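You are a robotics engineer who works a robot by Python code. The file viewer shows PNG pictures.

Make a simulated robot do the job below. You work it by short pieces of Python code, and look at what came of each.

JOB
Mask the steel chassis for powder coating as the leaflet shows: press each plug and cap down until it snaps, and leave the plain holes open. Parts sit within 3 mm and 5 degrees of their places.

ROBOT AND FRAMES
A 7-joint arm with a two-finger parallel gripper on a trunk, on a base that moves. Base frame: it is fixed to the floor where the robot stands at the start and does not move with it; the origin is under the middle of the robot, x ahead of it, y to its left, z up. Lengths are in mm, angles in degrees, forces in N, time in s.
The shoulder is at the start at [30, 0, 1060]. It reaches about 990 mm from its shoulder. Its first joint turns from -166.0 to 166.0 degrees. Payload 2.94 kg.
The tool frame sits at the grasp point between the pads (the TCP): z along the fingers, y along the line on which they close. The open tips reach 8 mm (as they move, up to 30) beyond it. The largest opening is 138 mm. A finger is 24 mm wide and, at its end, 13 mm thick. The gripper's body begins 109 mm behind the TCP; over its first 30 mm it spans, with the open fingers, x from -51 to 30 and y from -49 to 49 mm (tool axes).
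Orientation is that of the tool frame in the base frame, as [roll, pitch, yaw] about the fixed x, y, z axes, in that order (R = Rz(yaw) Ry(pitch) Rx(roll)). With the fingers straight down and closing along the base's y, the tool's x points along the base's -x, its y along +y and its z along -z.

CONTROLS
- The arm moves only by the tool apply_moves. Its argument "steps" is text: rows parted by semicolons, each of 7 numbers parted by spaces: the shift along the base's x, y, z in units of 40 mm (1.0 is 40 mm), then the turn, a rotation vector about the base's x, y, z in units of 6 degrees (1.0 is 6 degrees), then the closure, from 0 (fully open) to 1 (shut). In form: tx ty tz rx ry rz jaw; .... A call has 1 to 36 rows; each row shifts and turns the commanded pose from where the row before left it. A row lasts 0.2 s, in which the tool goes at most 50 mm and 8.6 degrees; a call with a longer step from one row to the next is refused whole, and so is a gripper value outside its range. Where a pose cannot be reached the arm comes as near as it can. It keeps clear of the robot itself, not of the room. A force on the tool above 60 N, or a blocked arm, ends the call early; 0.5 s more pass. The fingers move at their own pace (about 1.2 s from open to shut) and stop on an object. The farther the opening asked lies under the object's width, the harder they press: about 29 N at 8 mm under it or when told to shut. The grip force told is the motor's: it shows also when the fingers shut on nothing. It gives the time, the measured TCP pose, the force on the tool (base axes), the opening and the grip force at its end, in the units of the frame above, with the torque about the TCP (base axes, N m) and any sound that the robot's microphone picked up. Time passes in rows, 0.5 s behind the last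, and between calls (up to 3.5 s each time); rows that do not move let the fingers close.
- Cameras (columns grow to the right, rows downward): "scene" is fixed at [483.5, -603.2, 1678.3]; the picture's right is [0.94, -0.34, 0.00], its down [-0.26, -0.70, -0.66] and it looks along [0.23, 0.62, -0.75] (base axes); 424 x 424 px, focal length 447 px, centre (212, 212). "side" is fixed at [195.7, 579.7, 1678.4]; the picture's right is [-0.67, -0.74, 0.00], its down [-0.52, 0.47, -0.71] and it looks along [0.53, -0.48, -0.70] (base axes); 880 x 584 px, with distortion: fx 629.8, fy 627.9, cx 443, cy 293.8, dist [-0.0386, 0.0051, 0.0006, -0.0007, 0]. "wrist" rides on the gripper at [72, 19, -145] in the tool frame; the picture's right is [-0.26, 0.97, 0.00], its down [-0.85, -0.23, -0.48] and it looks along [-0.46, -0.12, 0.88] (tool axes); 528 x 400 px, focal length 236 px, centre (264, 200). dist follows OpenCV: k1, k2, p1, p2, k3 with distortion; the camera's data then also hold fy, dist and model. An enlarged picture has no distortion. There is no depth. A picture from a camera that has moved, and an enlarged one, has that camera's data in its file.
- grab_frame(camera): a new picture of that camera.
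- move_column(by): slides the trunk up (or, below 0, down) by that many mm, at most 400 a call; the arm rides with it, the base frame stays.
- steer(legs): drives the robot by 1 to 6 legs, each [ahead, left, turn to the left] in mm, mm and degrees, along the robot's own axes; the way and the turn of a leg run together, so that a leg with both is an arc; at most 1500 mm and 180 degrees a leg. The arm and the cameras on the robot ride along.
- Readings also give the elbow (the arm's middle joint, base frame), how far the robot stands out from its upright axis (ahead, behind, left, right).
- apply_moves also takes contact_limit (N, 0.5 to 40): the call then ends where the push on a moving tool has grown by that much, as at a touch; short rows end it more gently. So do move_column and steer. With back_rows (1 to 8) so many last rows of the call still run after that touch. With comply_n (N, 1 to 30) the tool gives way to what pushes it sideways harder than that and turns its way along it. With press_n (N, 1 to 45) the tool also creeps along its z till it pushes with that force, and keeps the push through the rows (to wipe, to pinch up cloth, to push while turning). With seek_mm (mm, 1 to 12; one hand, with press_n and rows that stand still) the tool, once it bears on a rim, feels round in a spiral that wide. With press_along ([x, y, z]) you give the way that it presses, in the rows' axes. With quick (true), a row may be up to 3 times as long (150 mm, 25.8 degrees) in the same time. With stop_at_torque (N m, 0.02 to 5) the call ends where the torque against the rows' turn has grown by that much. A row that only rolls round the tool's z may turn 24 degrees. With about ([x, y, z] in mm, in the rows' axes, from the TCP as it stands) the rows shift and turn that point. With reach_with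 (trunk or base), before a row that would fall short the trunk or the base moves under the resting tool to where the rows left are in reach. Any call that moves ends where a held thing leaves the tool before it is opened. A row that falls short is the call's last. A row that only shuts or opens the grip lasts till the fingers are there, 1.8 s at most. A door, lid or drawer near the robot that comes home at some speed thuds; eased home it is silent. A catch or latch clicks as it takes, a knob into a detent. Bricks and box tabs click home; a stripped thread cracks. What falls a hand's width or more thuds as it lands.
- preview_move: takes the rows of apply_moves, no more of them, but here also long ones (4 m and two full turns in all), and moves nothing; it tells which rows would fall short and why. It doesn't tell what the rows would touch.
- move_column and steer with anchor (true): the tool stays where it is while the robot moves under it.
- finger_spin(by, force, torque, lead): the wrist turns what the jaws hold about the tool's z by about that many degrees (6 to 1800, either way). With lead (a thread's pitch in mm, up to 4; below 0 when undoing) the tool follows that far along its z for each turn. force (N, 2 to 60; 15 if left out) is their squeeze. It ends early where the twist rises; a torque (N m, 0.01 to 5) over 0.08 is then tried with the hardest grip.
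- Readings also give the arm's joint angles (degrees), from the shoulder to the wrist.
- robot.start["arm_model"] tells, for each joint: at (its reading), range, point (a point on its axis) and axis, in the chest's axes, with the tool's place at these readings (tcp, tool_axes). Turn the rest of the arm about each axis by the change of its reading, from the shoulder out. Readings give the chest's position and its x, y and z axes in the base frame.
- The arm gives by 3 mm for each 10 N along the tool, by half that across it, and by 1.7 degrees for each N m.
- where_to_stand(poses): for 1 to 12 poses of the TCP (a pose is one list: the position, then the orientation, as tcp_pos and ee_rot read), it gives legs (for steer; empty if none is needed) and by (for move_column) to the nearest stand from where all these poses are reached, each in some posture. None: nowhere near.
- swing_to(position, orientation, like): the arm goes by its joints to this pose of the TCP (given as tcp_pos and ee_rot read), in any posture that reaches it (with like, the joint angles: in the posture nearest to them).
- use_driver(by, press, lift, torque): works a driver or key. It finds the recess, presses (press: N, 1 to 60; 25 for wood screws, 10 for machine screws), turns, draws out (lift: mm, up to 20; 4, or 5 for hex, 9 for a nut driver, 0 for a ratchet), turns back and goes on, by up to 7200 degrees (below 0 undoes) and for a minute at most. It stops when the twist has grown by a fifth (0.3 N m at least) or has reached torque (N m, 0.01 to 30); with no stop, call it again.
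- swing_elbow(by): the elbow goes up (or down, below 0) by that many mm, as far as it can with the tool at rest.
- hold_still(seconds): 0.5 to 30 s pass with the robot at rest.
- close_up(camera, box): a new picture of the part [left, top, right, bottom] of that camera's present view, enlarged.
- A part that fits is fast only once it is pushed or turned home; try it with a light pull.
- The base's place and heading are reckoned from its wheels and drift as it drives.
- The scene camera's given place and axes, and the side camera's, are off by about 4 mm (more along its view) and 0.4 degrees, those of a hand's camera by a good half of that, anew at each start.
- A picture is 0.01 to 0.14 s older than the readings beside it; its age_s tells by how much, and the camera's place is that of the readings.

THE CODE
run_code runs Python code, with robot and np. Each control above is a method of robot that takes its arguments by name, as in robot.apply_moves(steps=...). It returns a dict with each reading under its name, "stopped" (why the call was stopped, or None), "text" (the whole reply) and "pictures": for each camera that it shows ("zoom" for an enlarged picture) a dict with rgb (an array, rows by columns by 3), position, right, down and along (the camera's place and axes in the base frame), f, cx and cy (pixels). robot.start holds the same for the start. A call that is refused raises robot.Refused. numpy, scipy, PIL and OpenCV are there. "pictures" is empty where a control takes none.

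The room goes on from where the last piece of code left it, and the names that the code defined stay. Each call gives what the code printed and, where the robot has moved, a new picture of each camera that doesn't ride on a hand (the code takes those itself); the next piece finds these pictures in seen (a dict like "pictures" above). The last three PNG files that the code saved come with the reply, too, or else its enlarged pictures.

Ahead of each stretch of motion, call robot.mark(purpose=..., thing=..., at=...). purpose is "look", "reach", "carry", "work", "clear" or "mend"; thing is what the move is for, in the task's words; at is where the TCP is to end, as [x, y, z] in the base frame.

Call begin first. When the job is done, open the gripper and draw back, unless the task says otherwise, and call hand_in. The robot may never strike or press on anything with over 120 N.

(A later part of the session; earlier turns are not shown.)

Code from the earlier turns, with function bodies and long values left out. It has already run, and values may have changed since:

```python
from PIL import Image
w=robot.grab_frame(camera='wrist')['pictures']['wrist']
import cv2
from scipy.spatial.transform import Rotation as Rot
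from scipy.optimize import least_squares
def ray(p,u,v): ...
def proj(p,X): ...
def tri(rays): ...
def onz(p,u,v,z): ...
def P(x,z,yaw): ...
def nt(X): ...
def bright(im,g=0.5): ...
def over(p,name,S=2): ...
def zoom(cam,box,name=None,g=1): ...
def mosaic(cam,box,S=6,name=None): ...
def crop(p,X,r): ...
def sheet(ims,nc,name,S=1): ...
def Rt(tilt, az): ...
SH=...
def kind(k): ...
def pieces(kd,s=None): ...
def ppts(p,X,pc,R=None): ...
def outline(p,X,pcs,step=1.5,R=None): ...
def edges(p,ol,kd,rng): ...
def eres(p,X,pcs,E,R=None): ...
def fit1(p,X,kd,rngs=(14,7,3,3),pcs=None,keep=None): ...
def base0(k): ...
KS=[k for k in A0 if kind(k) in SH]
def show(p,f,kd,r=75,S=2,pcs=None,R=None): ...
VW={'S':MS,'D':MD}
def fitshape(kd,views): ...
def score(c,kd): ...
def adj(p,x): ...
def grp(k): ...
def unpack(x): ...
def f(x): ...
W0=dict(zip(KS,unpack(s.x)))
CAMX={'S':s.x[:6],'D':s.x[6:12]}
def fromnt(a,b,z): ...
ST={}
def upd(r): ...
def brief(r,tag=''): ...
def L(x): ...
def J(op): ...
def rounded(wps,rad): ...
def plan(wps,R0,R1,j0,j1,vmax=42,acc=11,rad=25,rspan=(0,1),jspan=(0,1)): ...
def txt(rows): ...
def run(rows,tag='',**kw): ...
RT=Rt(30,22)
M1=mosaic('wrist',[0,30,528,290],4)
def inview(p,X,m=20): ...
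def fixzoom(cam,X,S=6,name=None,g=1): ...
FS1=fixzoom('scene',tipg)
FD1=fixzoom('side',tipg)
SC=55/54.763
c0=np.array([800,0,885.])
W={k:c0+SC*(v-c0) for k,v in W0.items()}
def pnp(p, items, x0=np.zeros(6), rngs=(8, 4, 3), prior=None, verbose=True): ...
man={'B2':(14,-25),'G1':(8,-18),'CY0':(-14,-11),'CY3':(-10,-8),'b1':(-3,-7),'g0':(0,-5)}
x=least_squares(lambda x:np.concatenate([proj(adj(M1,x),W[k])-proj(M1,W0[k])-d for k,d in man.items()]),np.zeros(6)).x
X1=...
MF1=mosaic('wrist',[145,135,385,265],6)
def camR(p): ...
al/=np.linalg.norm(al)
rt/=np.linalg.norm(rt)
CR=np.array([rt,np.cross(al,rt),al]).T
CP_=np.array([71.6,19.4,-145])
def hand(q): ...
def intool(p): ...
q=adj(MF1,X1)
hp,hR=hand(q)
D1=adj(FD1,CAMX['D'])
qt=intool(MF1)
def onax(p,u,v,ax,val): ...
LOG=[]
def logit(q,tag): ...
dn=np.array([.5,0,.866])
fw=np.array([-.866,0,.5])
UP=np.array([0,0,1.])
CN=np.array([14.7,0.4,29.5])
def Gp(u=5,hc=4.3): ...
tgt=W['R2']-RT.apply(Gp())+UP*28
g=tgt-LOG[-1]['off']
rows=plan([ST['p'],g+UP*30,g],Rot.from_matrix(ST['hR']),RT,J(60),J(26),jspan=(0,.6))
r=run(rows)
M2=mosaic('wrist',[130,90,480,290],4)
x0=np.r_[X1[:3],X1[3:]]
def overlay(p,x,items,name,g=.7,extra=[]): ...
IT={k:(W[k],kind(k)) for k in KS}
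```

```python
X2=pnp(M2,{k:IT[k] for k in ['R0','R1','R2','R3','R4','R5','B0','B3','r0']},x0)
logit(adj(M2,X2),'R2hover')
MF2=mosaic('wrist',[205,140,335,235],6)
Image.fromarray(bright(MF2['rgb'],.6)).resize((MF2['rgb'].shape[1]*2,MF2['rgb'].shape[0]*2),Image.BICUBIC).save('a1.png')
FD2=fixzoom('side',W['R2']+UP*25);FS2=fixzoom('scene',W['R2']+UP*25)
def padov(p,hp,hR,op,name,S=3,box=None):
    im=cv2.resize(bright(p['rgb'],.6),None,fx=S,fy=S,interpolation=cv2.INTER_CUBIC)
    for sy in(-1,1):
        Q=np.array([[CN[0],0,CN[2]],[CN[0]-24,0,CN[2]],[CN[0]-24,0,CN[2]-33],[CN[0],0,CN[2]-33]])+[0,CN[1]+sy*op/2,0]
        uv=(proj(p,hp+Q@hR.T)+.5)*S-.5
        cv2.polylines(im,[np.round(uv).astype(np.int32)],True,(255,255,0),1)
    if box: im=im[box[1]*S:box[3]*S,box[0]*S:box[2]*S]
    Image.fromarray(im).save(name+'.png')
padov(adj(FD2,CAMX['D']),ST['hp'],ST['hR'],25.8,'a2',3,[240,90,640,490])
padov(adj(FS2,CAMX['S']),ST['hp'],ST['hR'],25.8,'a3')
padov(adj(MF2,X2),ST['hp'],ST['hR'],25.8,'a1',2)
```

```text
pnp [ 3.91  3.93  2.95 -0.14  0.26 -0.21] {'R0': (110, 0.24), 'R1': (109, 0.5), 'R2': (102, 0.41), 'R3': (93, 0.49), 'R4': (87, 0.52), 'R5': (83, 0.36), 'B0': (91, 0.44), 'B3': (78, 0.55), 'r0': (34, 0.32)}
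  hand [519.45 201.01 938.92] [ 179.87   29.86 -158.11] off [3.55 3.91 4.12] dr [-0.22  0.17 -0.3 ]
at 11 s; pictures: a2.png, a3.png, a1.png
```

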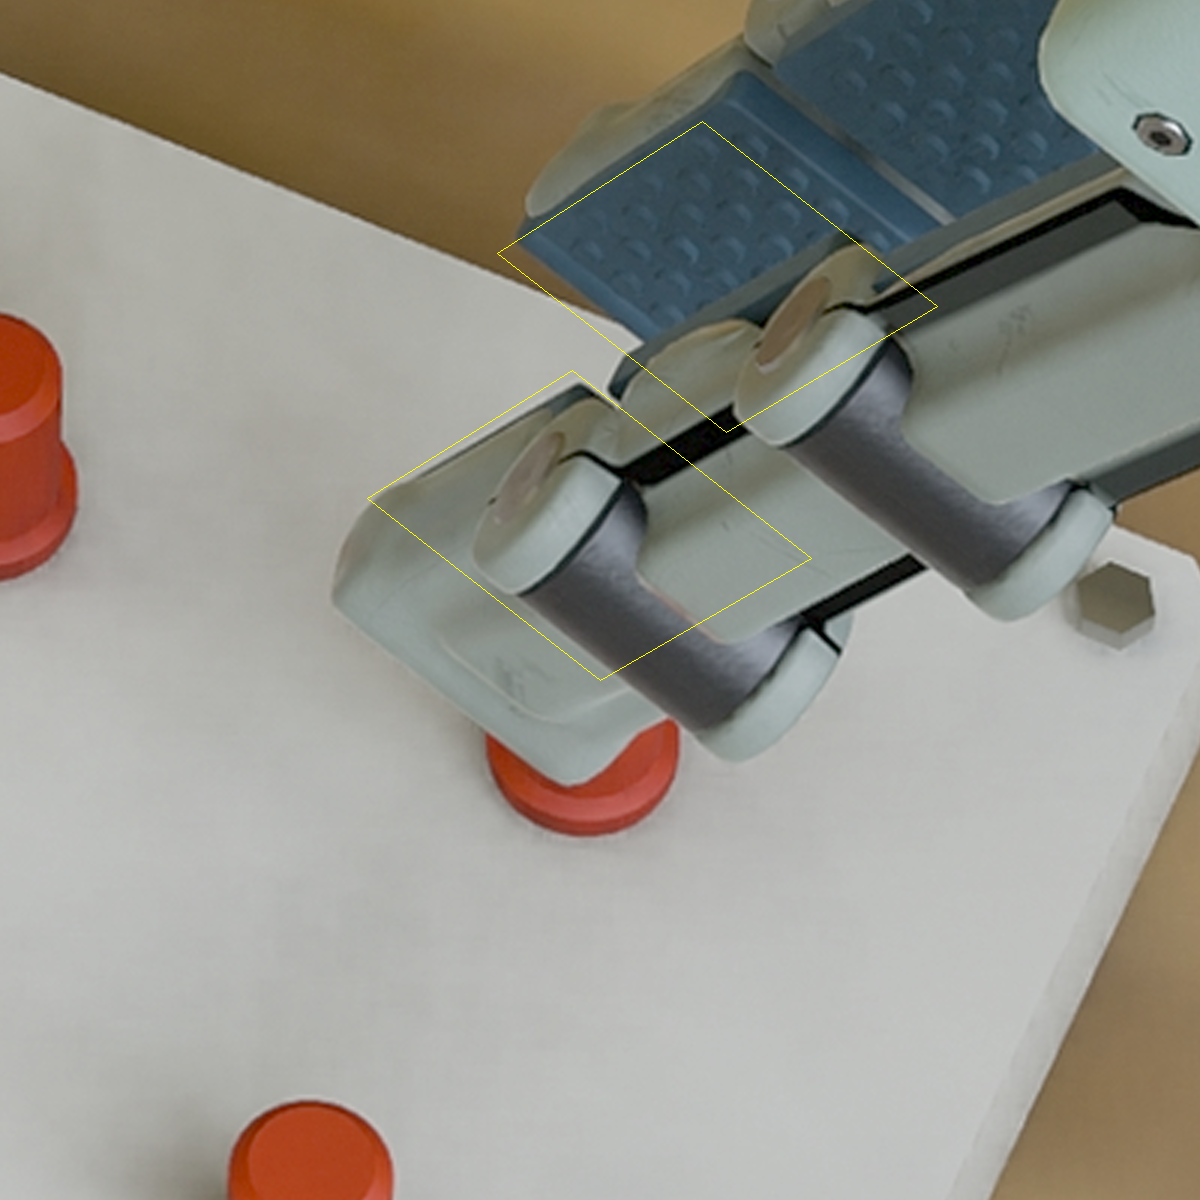

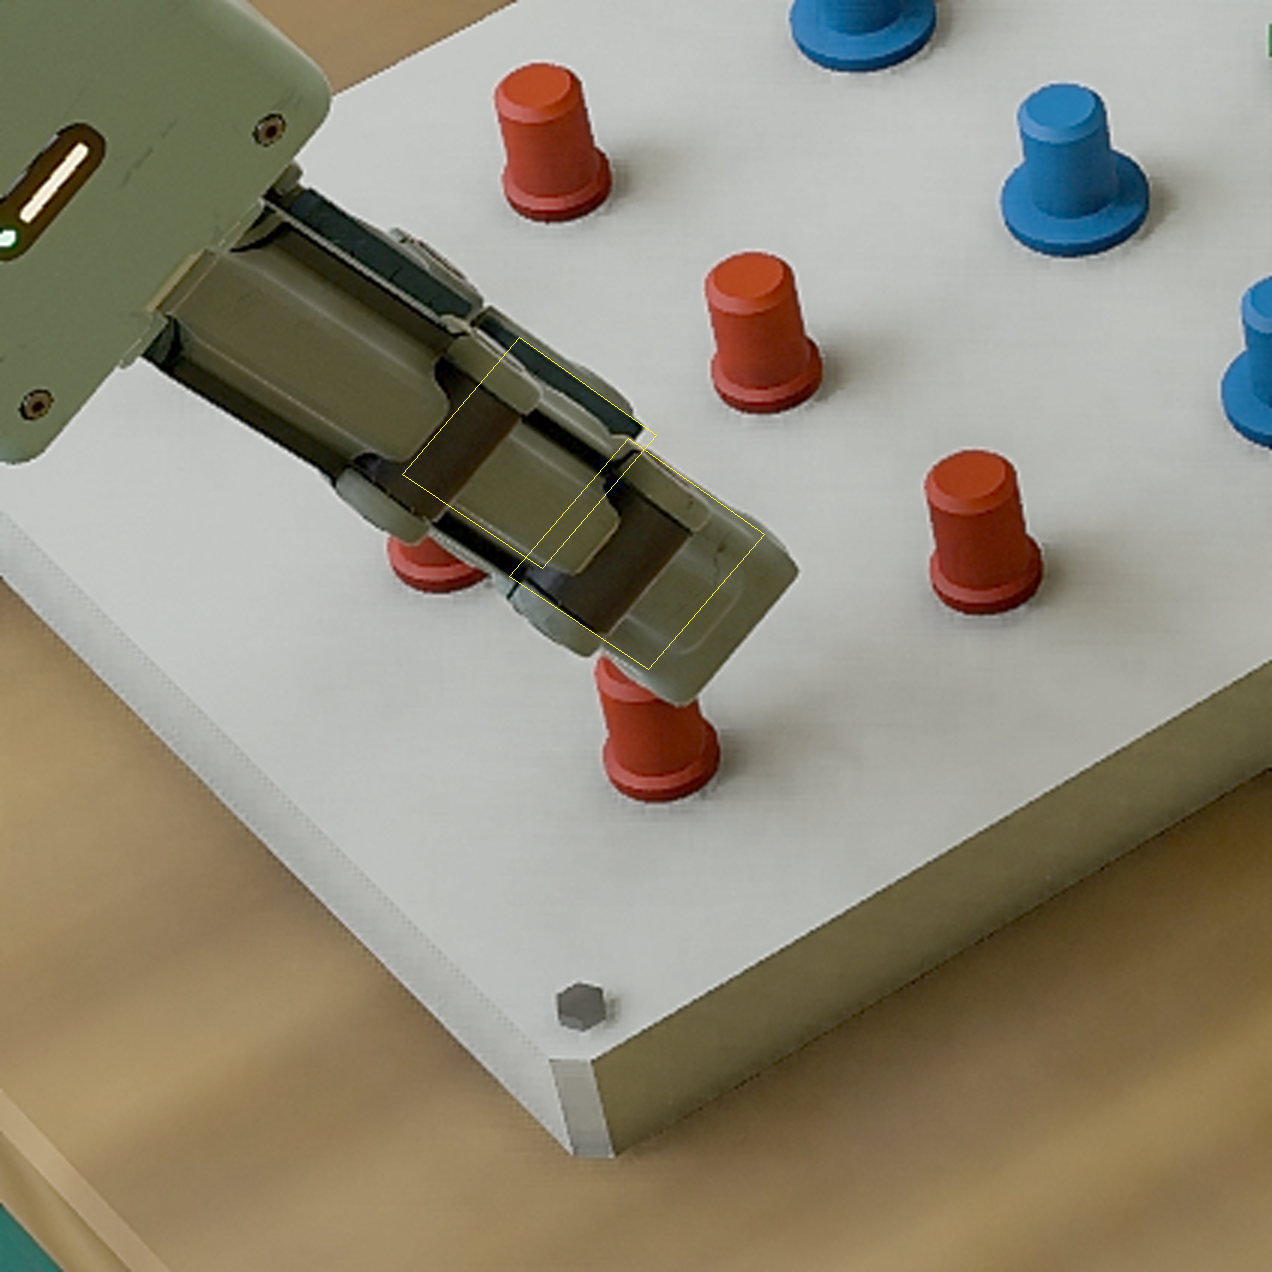

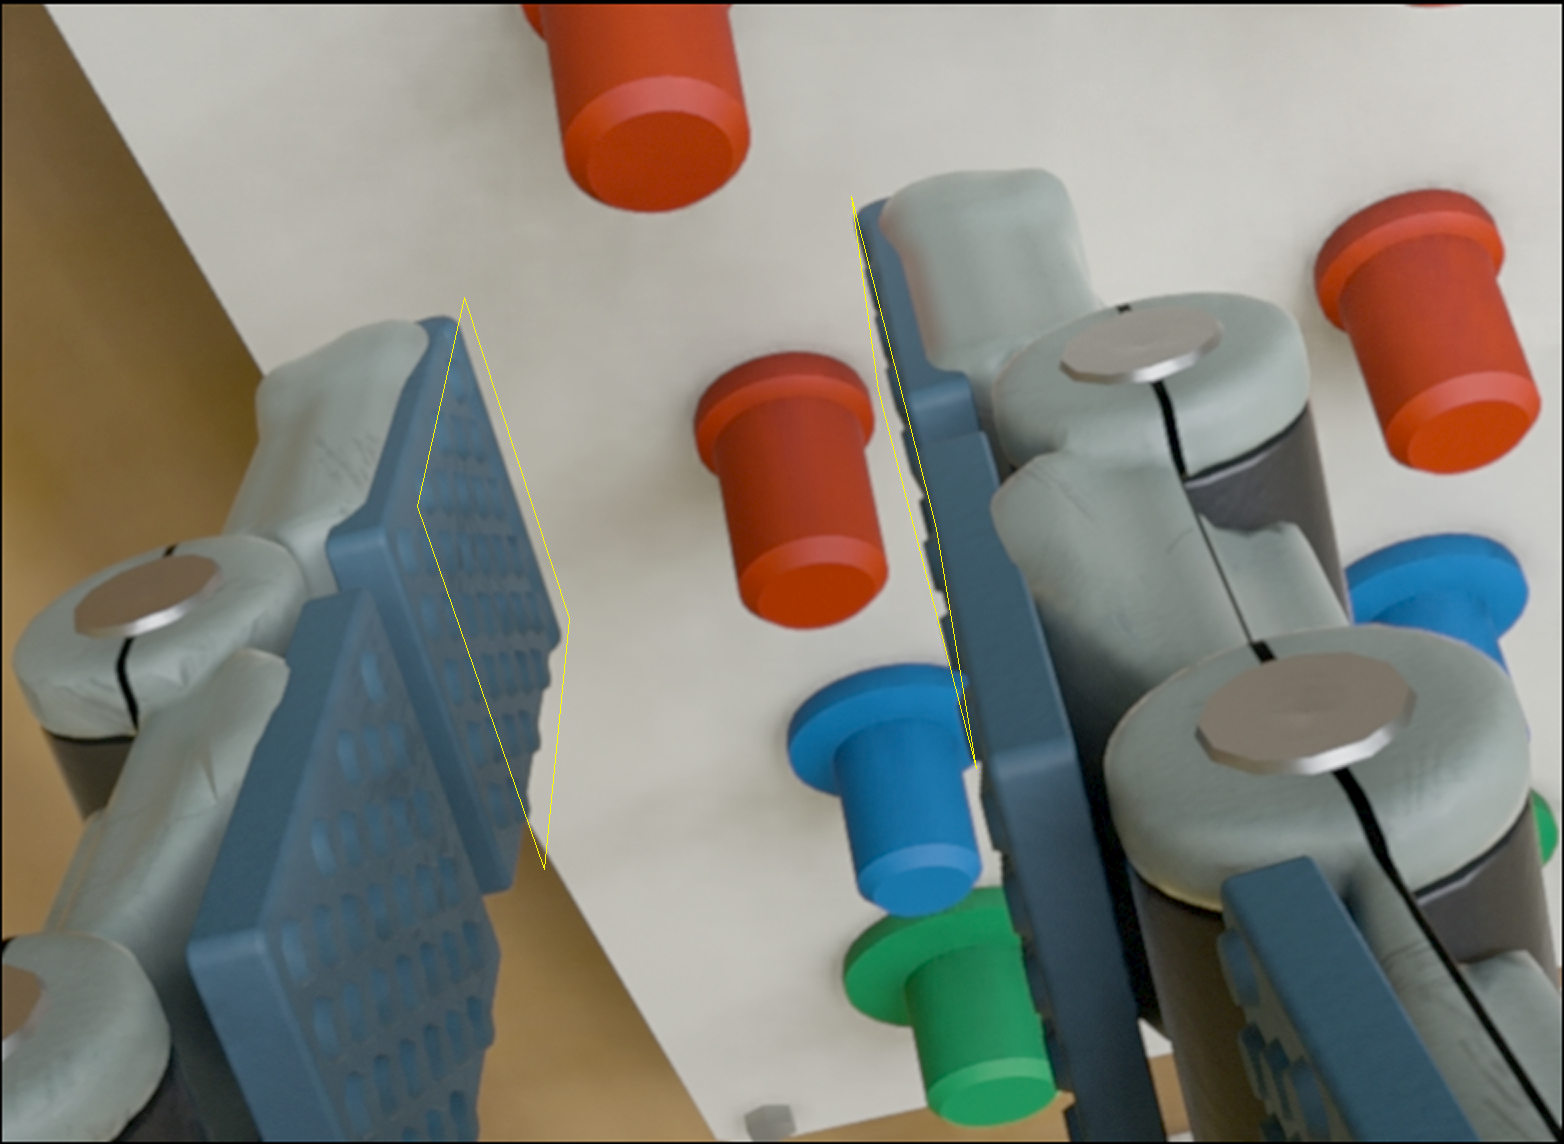

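```python
CN=np.array([14.6,0.3,28.6])
def rotrow(): return (RT*Rot.from_matrix(ST['hR']).inv()).as_rotvec(degrees=True)/6
d=W['R2']-RT.apply(Gp(5,4.3))-ST['hp'];print(d)
p0=ST['p'].copy()
rows=plan([p0,p0+d],Rot.from_matrix(ST['hR']),RT,J(26),J(26),acc=7)
rows=np.vstack([rows,[0,0,0,0,0,0,1]])
r=run(rows,'grip');print(ST['p']-p0)
M3=mosaic('wrist',[150,100,500,290],4)
X3=pnp(M3,{k:IT[k] for k in ['R0','R1','R3','B0','B3','r0']},X2,prior=np.array([1,1,1,.1,.1,.1]))
logit(adj(M3,X3),'R2grip')
overlay(M3,X3,IT,'a1')
MF3=mosaic('wrist',[220,135,308,201.6],6)
padov(adj(MF3,X3),ST['hp'],ST['hR'],r['opening'],'a2',2)
FD=fixzoom('side',W['R2']+UP*15);padov(adj(FD,CAMX['D']),ST['hp'],ST['hR'],r['opening'],'a3',3,[240,90,640,490])
```

```text
[  0.4    0.89 -28.85]
grip t 13.0 tcp [515.8, 199.7, 907.0] rot [-179.7, 30.4, -157.7] F [-0.8, 0.4, 1.1] op 12.9 g 28.5 el 112.9 chest [290.7, -306.0, 1164.5] ["joints allow a turn about the tool's z of: [160.0, -290.0]"]
[ -0.1   2.6 -27.8]
pnp [ 3.    3.83  3.44 -0.03  0.2  -0.25] {'R0': (134, 0.35), 'R1': (120, 0.34), 'R3': (103, 0.58), 'B0': (98, 0.51), 'B3': (82, 0.56)}
  hand [520.08 202.45 910.42] [-179.8    30.17 -157.82] off [4.28 2.75 3.42] dr [-0.01  0.25 -0.07]
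at 13 s; pictures: scene, side, a1.png, a2.png, a3.png
```

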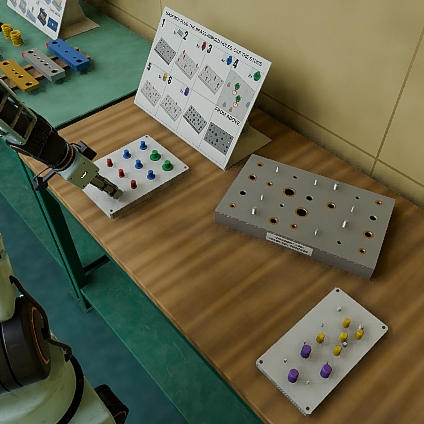

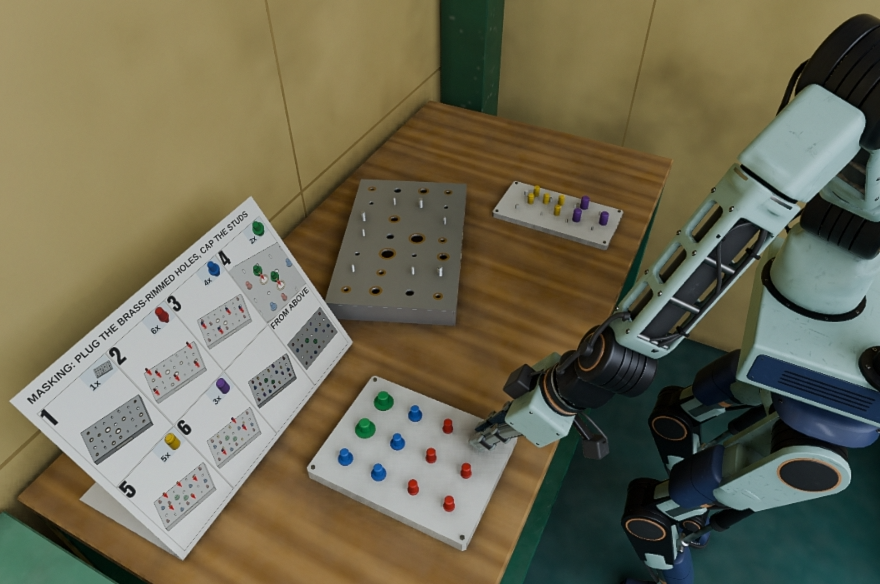

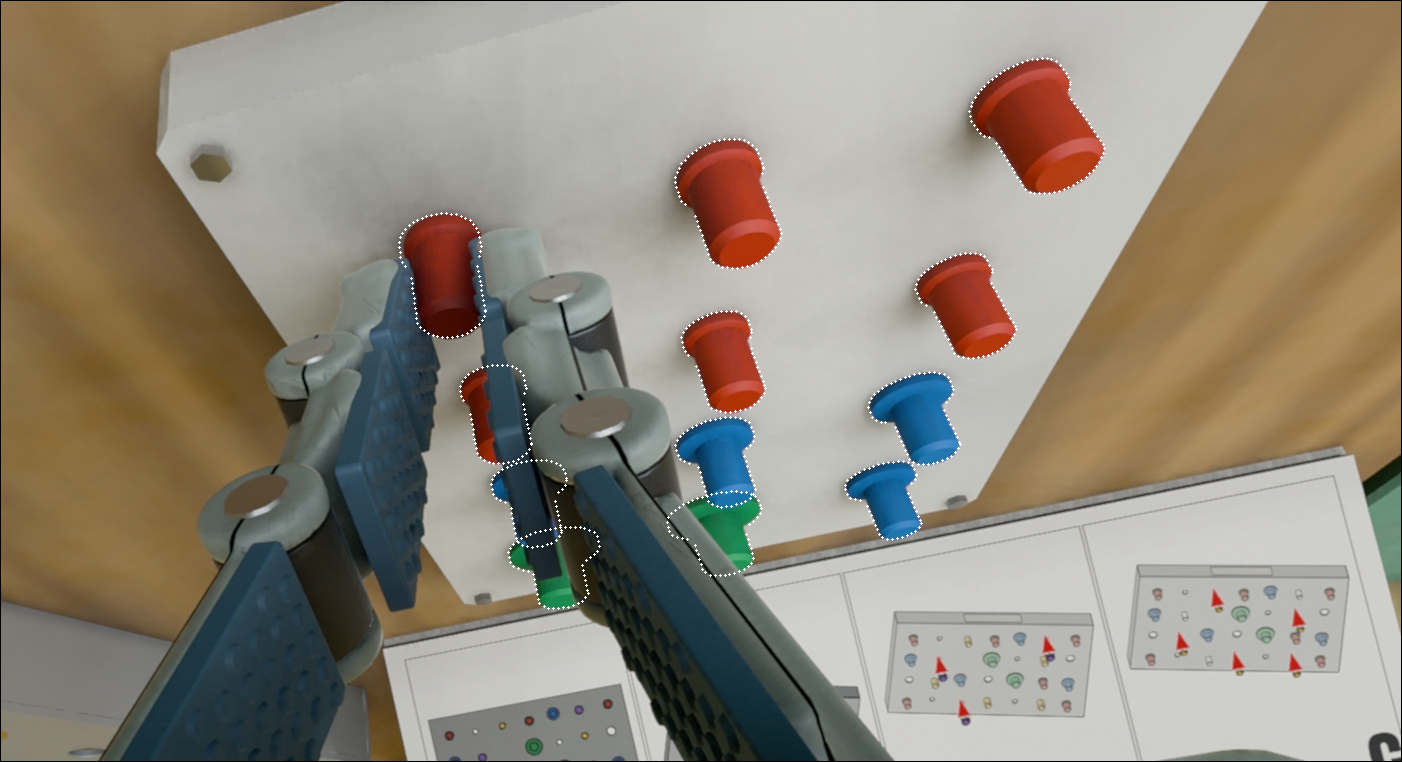

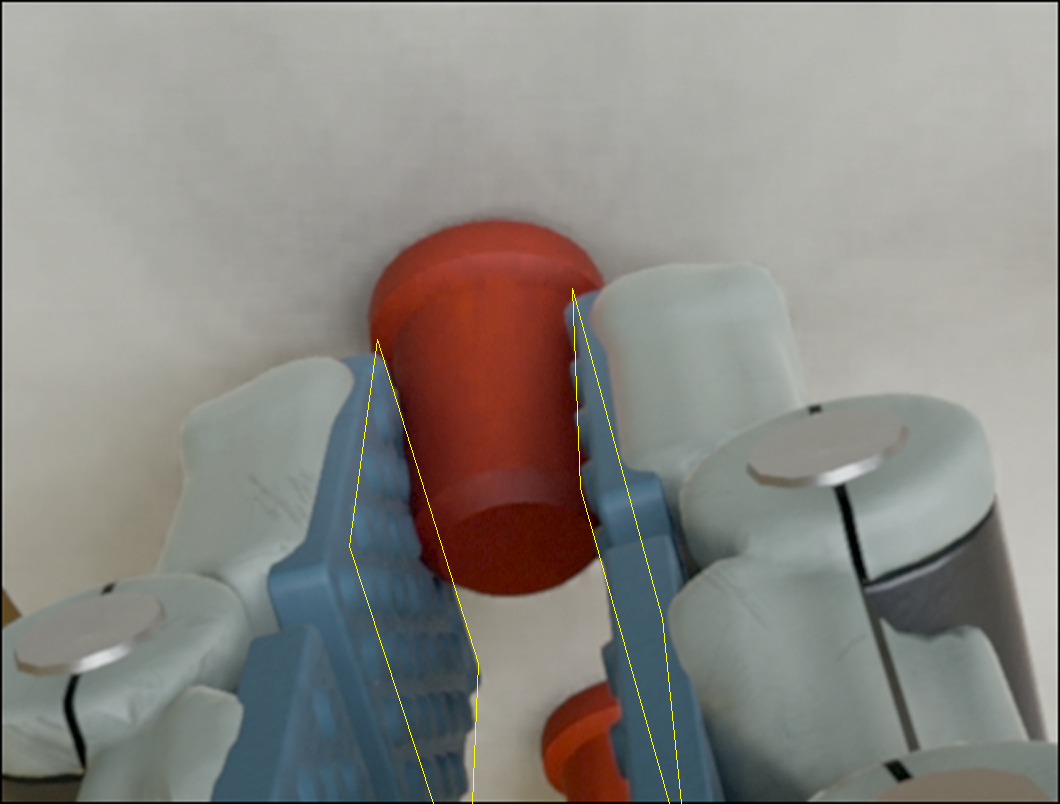

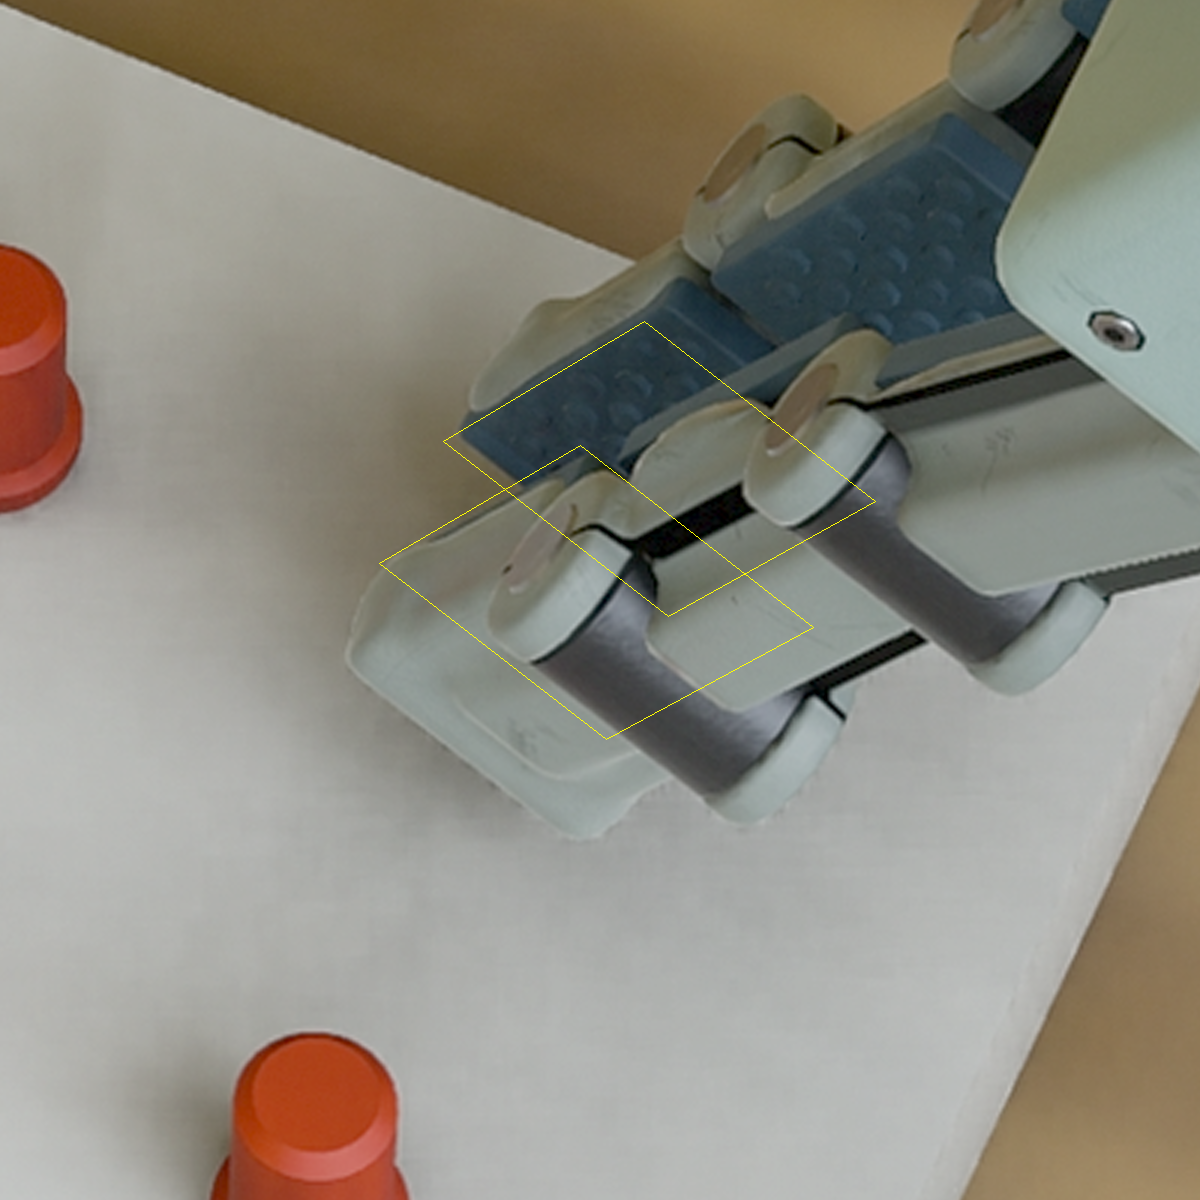

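```python
G=ST['hR'].T@(W['R2']-ST['hp']);print(G,Gp())
CMD={'p':W['R2']-RT.apply(Gp()),'R':RT}
_run=run
def run(rows,tag='',**kw):
    rows=np.array(rows,float).reshape(-1,7)
    r=_run(rows,tag,**kw);CMD['p']=CMD['p']+rows[:,:3].sum(0)*40;return r
tgt=W['r0']-RT.apply(G)+UP*22
p0=ST['hp'];zc=W['r0'][2]+42-RT.apply(G)[2]
robot.mark(purpose='carry',thing='red plug',at=L(tgt-UP*22-LOG[-1]['off']))
rows=plan([p0,[*p0[:2],zc],[*tgt[:2],zc],tgt],RT,RT,1,1,rad=[(40,60),(60,20)],acc=10)
print(len(rows),robot.preview_move(steps=txt(rows))['text'])
r=run(rows,'carry')
M4=mosaic('wrist',[60,110,400,300],5)
X4=pnp(M4,{k:IT[k] for k in ['r0','b1','r3','r4','b3']},X1,prior=np.array([1,1,1,.1,.1,.1]))
logit(adj(M4,X4),'r0hover');print(tgt,CMD['p'])
overlay(M4,X4,IT,'a1',extra=[outline(intool(M4),G,pieces('R'),5,RT.as_matrix().T)])
FD=fixzoom('side',W['r0']+UP*15,name='a2',g=.7);FS=fixzoom('scene',W['r0']+UP*15,name='a3',g=.7)
```

```text
[13.05 -0.02 34.88] [12.42  0.3  34.82]
13 every row is in reach
carry t 16.1 tcp [772.8, 55.9, 948.1] rot [-179.7, 30.4, -157.5] F [0.1, -0.2, 0.4] op 12.9 g 28.5 el 114.3 chest [290.7, -305.9, 1164.5] ["joints allow a turn about the tool's z of: [220.0, -260.0]"]
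pnp [ 4.14  3.61  2.86  0.01  0.06 -0.25] {'r0': (87, 0.19), 'b1': (102, 0.2), 'r3': (69, 0.19), 'r4': (57, 0.13), 'b3': (64, 0.19)}
  hand [776.23  58.99 951.75] [-179.76   30.25 -157.74] off [3.43 3.09 3.65] dr [-0.01  0.16 -0.21]
[776.92  59.04 952.29] [776.7   58.49 951.94]
at 16 s; pictures: scene, side, a1.png, a2.png, a3.png
```

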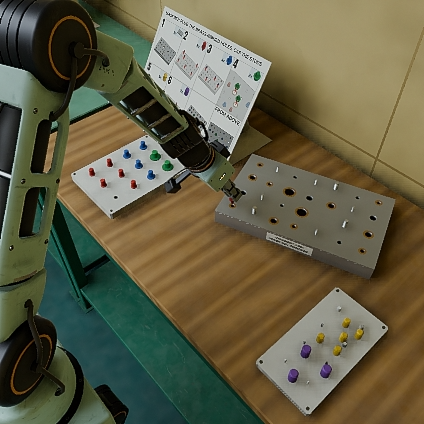

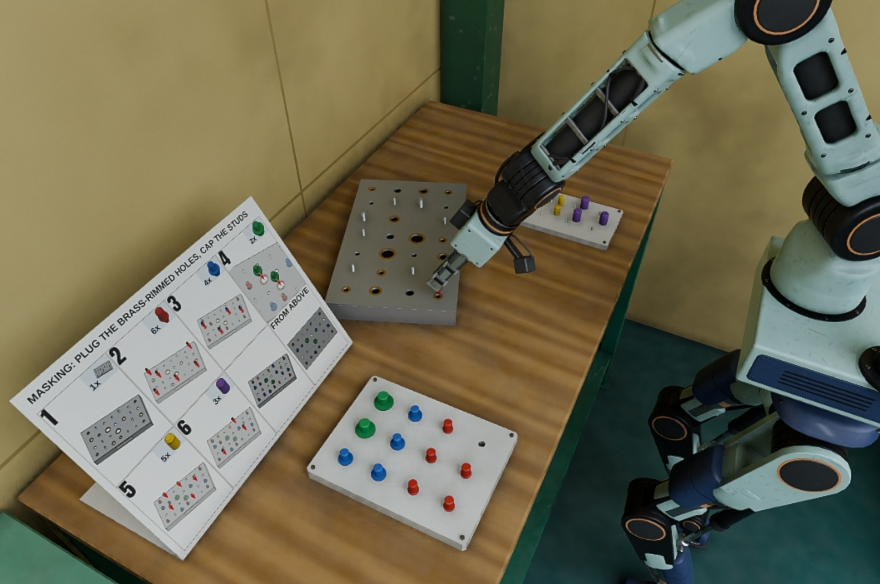

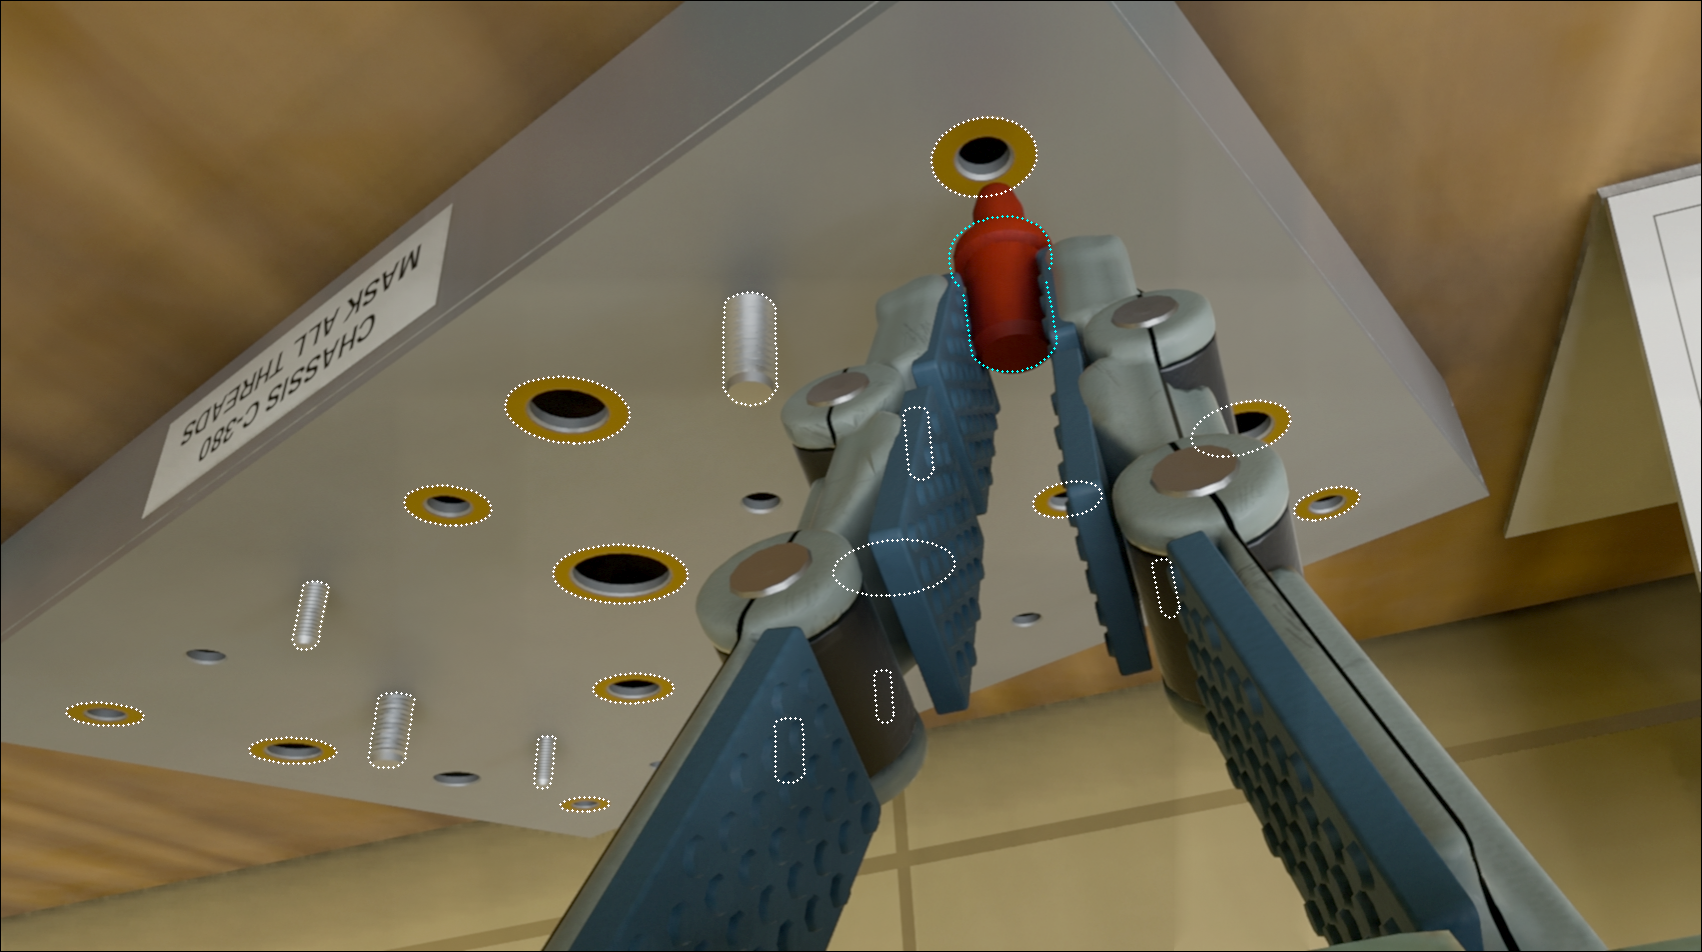

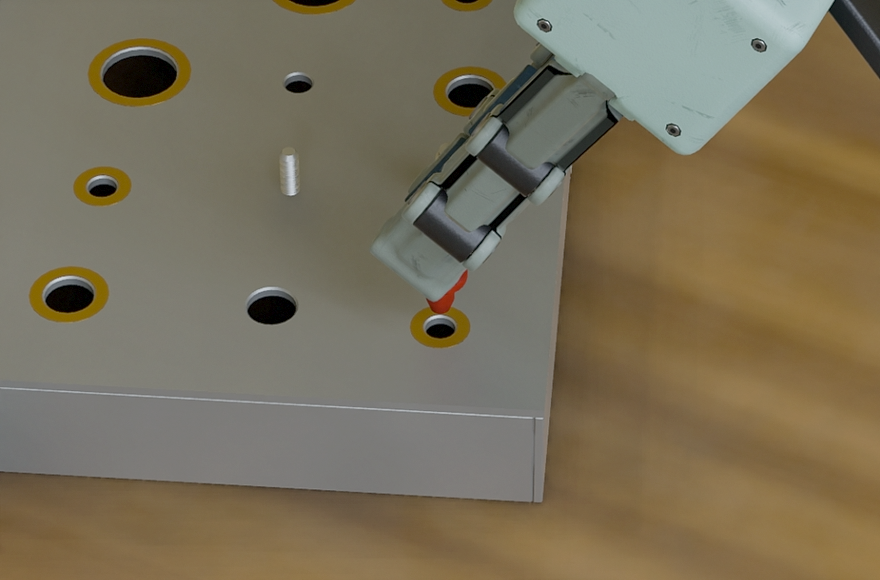

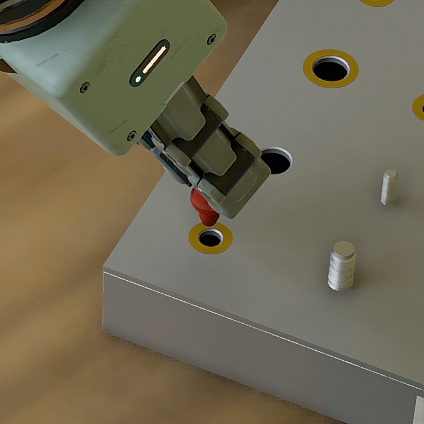

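```python
STEM={'R':[4,6,13,2]}
def fullp(kd,s=None):
    if kd not in 'RBG': return pieces(kd)
    s=STEM[kd] if s is None else s
    return pieces(kd)+[[(s[0],0),(s[0],-s[1]),(s[3],-s[2])]]
Xp=ST['hp']+ST['hR']@G;print(Xp-W['r0'])
vs=[adj(M4,X4),adj(FD,CAMX['D']),adj(FS,CAMX['S'])]
def showv(p,X,pcs,r=40,S=6,R=None,ring=None):
    c=proj(p,X)
    im=cv2.resize(bright(cv2.getRectSubPix(p['rgb'],(2*r,2*r),(float(c[0]),float(c[1]))),.7),None,fx=S,fy=S,interpolation=cv2.INTER_CUBIC)
    ols=[outline(p,X,pcs,12/S,R)]+([outline(p,W[ring],pieces(kind(ring)),12/S)] if ring else [])
    for q in np.vstack(ols):
        x,y=((q[:2]-c+r)*S-0.5).round().astype(int);cv2.circle(im,(int(x),int(y)),1,(255,255,255),-1)
    return im
sheet([showv(vs[0],Xp,fullp('R'),150,2,ring='r0')]+[showv(v,Xp,fullp('R'),75,4,ring='r0') for v in vs[1:]],3,'a1')
```

```text
[-0.51 -0.1  21.49]
at 16 s; pictures: a1.png
```

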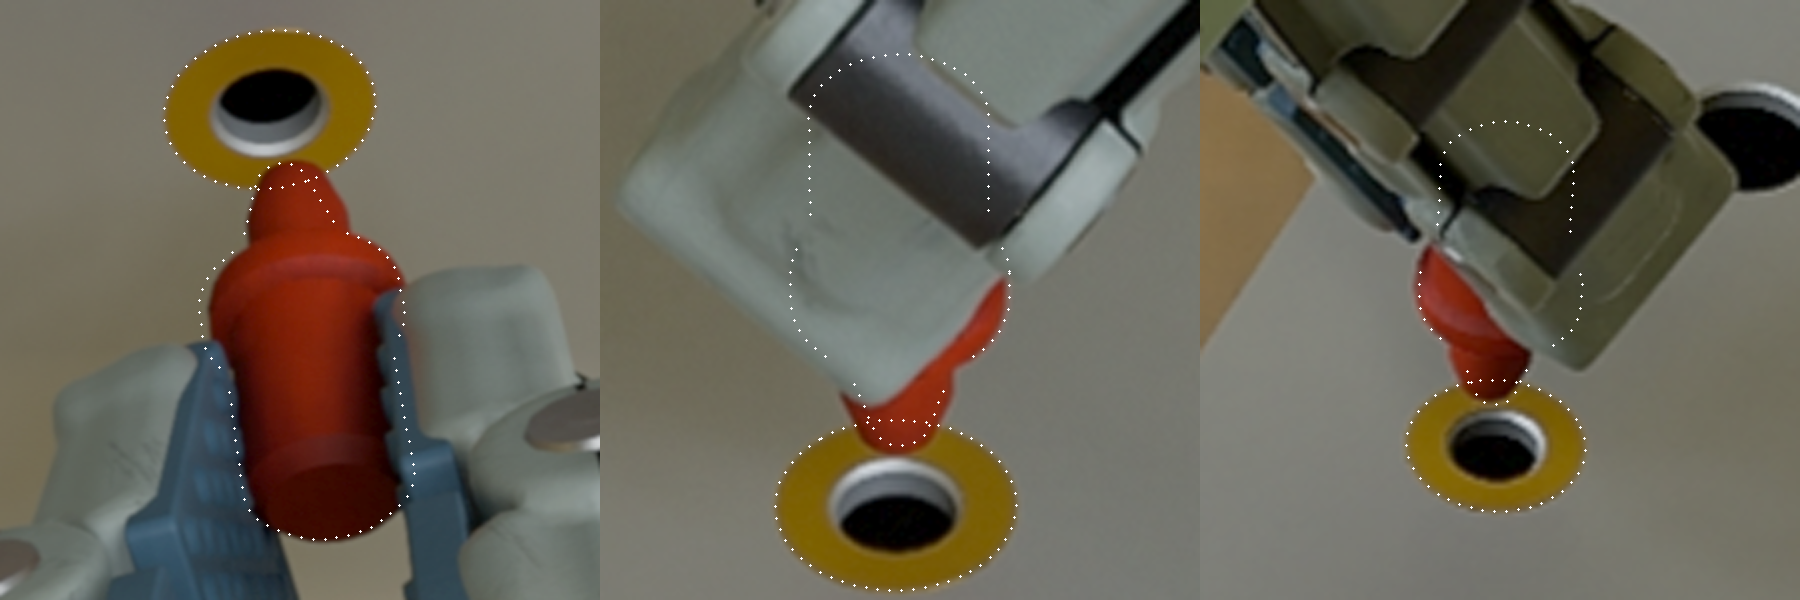

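```python
def fingerhulls(p,hp,hR,op,sides=(-1,1),m=0.7):
    out=[]
    for sy in sides:
        for seg in [[(29+m,-m,14+m),(-6,3,27)],[(-6,3,27),(-55,3,33)],[(-55,10,33),(-110,15,48)]]:
            Q=np.array([[x,CN[1]+sy*(op/2+y),z] for z,y0,y1 in seg for y in(y0,y1) for x in((-9.4-m,14.6+m) if z>0 else(-12,17.5))])
            out.append(cv2.convexHull(proj(p,hp+Q@hR.T).astype(np.float32)))
    if p.get('cam')!='wrist':
        Q=np.array([[x,y,z] for x in(-52,34) for y in(-52,52) for z in(-105,-280)])
        out.append(cv2.convexHull(proj(p,hp+Q@hR.T).astype(np.float32)))
    return out
def free(ol,hs): return np.array([all(cv2.pointPolygonTest(h,(float(o[0]),float(o[1])),True)<-3 for h in hs) for o in ol],bool)
def tiltR(x): return Rot.from_rotvec([x[0],x[1],0],degrees=True).as_matrix()
def fitheld(vs,X0,kd,op,shape=False,rngs=(8,4,3),fingers=True):
    x=np.r_[0,0,0,0,0,STEM[kd] if shape else []];x0=x.copy()
    hs=[fingerhulls(p,ST['hp'],ST['hR'],op,(-1,1) if p.get('cam')=='wrist' else (np.sign((p['position']-ST['hp'])@ST['hR'][:,1]),)) if fingers else [] for p in vs]
    for rng in rngs:
        pcs=fullp(kd,x[5:] if shape else None) if fingers else pieces(kd);Es=[]
        for p,h in zip(vs,hs):
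            ol=outline(p,X0+x[:3],pcs,1.5,tiltR(x[3:5]));ol=ol[free(ol,h)]
            Es.append(edges(p,ol,kd,rng if p.get('cam')=='wrist' else max(3,rng/2)) if len(ol) else np.zeros((0,5)))
        def f(x):
            pcs=fullp(kd,x[5:] if shape else None) if fingers else pieces(kd)
            return np.concatenate([eres(p,X0+x[:3],pcs,E,tiltR(x[3:5])) for p,E in zip(vs,Es)]+[(x-x0)[:5]/[1,1,1,3,3],(x-x0)[5:]/5])
        x=least_squares(f,x,loss='cauchy',f_scale=max(rng/4,.7)).x
    pcs=fullp(kd,x[5:] if shape else None) if fingers else pieces(kd)
    print('  part fit',x,[(len(E),round(float(np.median(np.abs(eres(p,X0+x[:3],pcs,E,tiltR(x[3:5]))))),2)) for p,E in zip(vs,Es) if len(E)])
    if shape: STEM[kd]=list(x[5:])
    return X0+x[:3],tiltR(x[3:5])
Xh,Rh=fitheld(vs,Xp,'R',12.9,True,(8,6,4,3));print(Xh-W['r0'],Xh-Rh[:,2]*13-W['r0'])
sheet([showv(vs[0],Xh,fullp('R'),150,2,Rh,ring='r0')]+[showv(v,Xh,fullp('R'),75,4,Rh,ring='r0') for v in vs[1:]],3,'a1')
```

```text
part fit [-0.29  0.51  0.54  1.53 -0.25  3.17 12.03 13.01  2.77] [(143, 0.29), (11, 0.95), (32, 0.15)]
[-0.8   0.41 22.03] [-0.74  0.76  9.03]
at 16 s; pictures: a1.png
```

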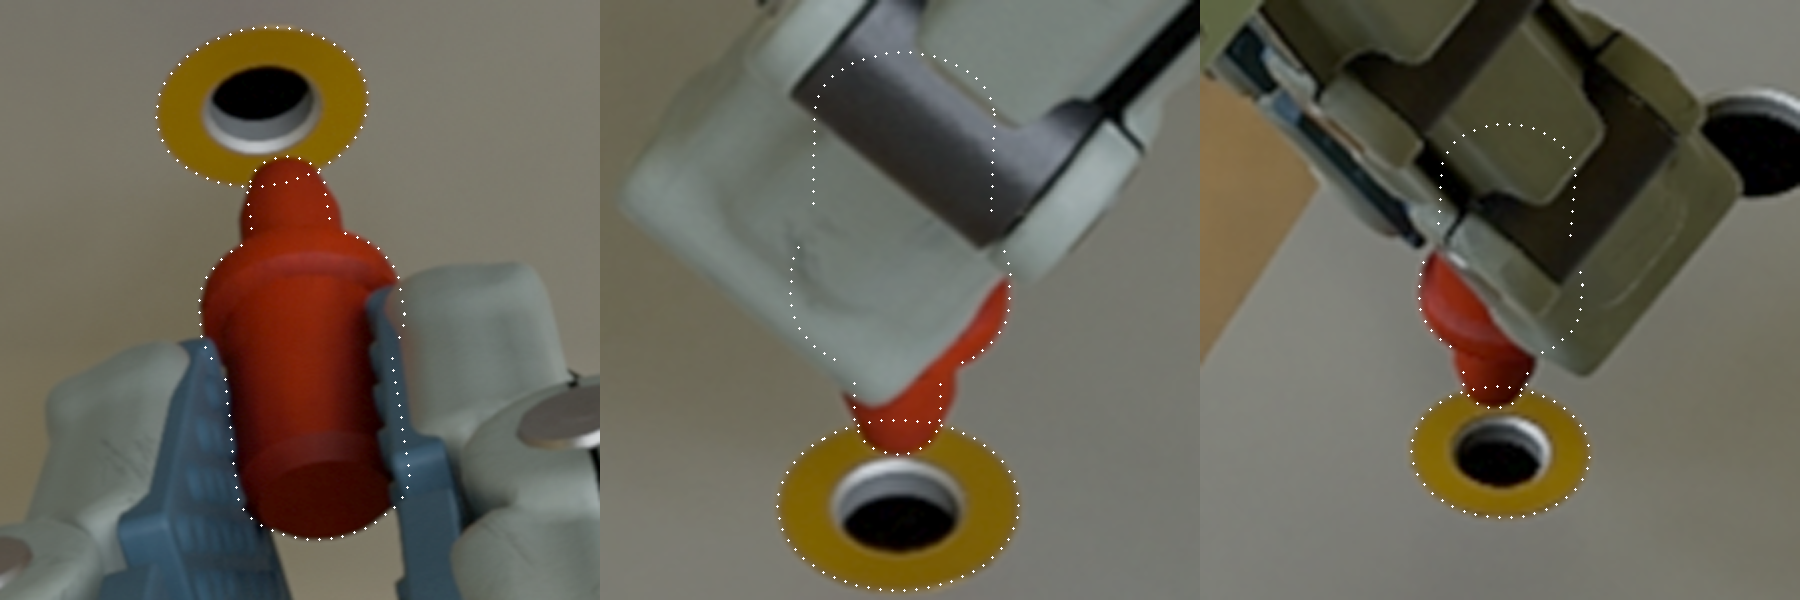

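```python
STEM['R']=[4.2,6.5,13.3,2.6]
Xh,Rh=fitheld(vs,Xh,'R',12.9,True,(4,3,3));print(Xh-W['r0'],Xh-Rh[:,2]*13-W['r0'])
G=ST['hR'].T@(Xh-ST['hp'])
e=Xh-Rh[:,2]*5-W['r0'];h=(Xh-W['r0'])[2]
robot.mark(purpose='work',thing='red plug',at=L(ST['p']-[e[0],e[1],h]))
def row(d,j,rv=(0,0,0)): return [*(np.array(d,float)/40),*(np.array(rv,float)/6),j]
p0=ST['p'].copy()
rows=[row([-e[0],-e[1],-4.5],1),row([0,0,-5],1),row([0,0,-5],1)]+[row([0,0,-(h-14.5)/2],1)]*2
r=run(rows,'press',contact_limit=30);print(ST['p']-p0,h)
def wshot(name=None): return mosaic('wrist',[220,125,308,191.6],6,name)
m=wshot();Image.fromarray(bright(m['rgb'],.7)).resize((1060,804)).save('a1.png')
```

```text
part fit [-0.03 -0.01  0.01  1.5  -0.22  4.12  8.76 12.97  2.78] [(145, 0.17), (12, 0.75), (33, 0.15)]
[-0.83  0.4  22.04] [-0.78  0.74  9.04]
press t 17.4 tcp [773.2, 55.5, 930.0] rot [-179.7, 30.7, -157.7] F [-2.0, -1.8, 8.4] op 12.9 g 28.8 el 114.4 chest [291.2, -307.3, 1164.6] ["joints allow a turn about the tool's z of: [220.0, -270.0]"]
[  0.4  -0.4 -18.1] 22.03803640823844
at 17 s; pictures: scene, side, a1.png
```

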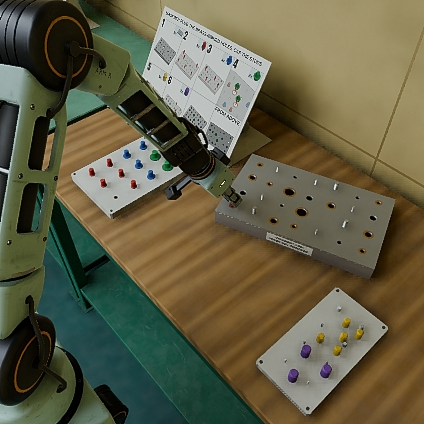

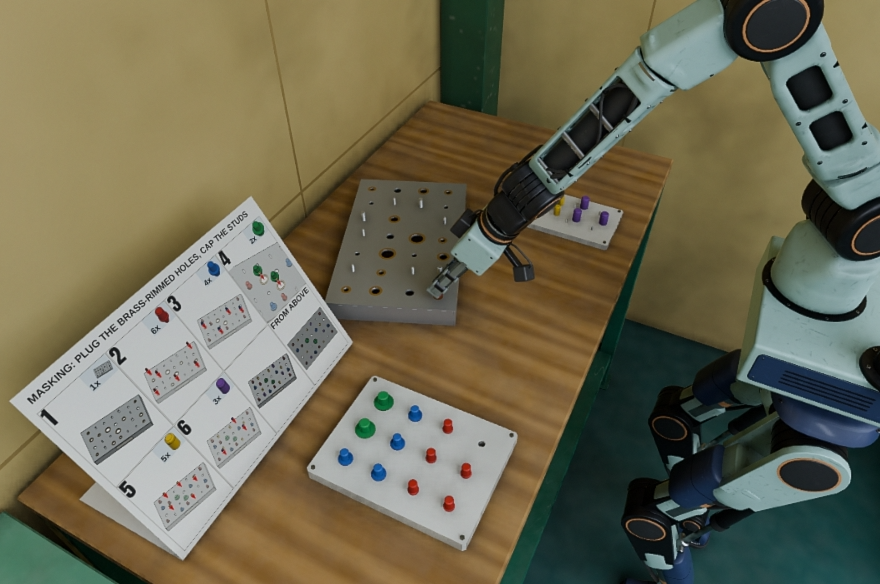

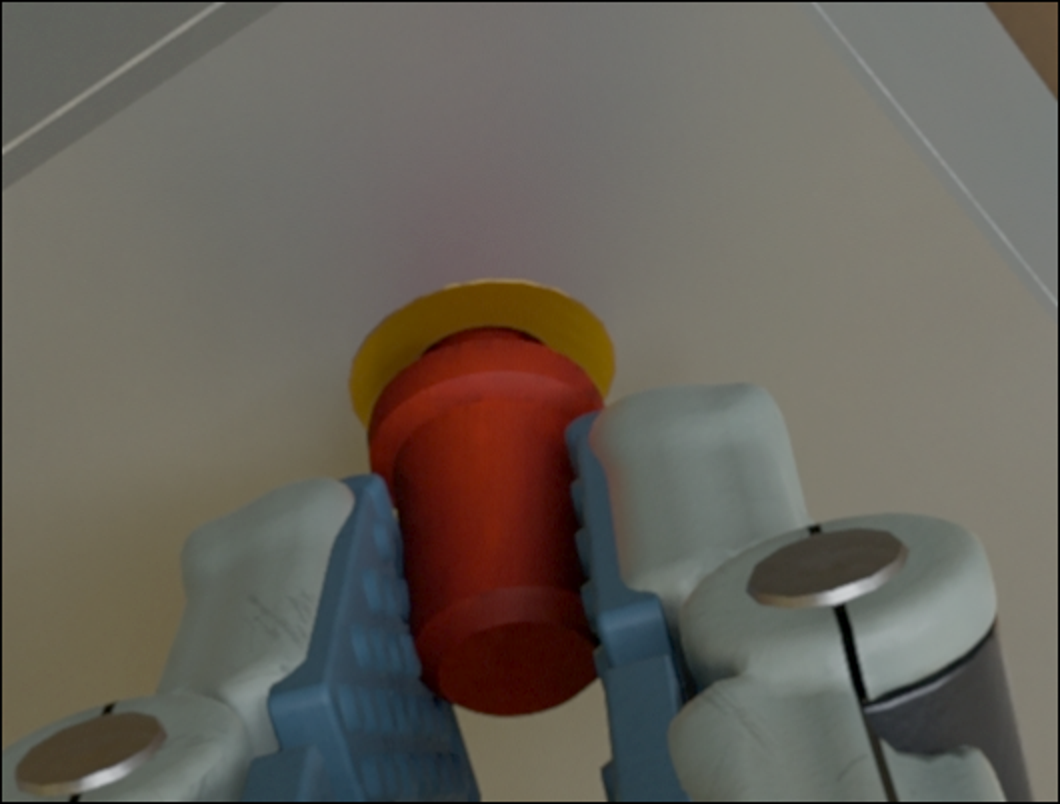

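```python
r=run([row([0,0,-2.5],1)]*2,'press',contact_limit=25);print(ST['p']-p0,h)
m=wshot();Image.fromarray(bright(m['rgb'],.7)).resize((1060,804)).save('a1.png')
```

```text
press t 18.0 tcp [773.6, 55.7, 925.9] rot [-179.7, 30.7, -157.7] F [-0.4, -1.2, 9.4] op 12.9 g 28.5 el 114.4 chest [291.0, -307.4, 1164.5] ["joints allow a turn about the tool's z of: [220.0, -270.0]", 'heard: snap']
[  0.8  -0.2 -22.2] 22.03803640823844
at 18 s; pictures: scene, side, a1.png
```

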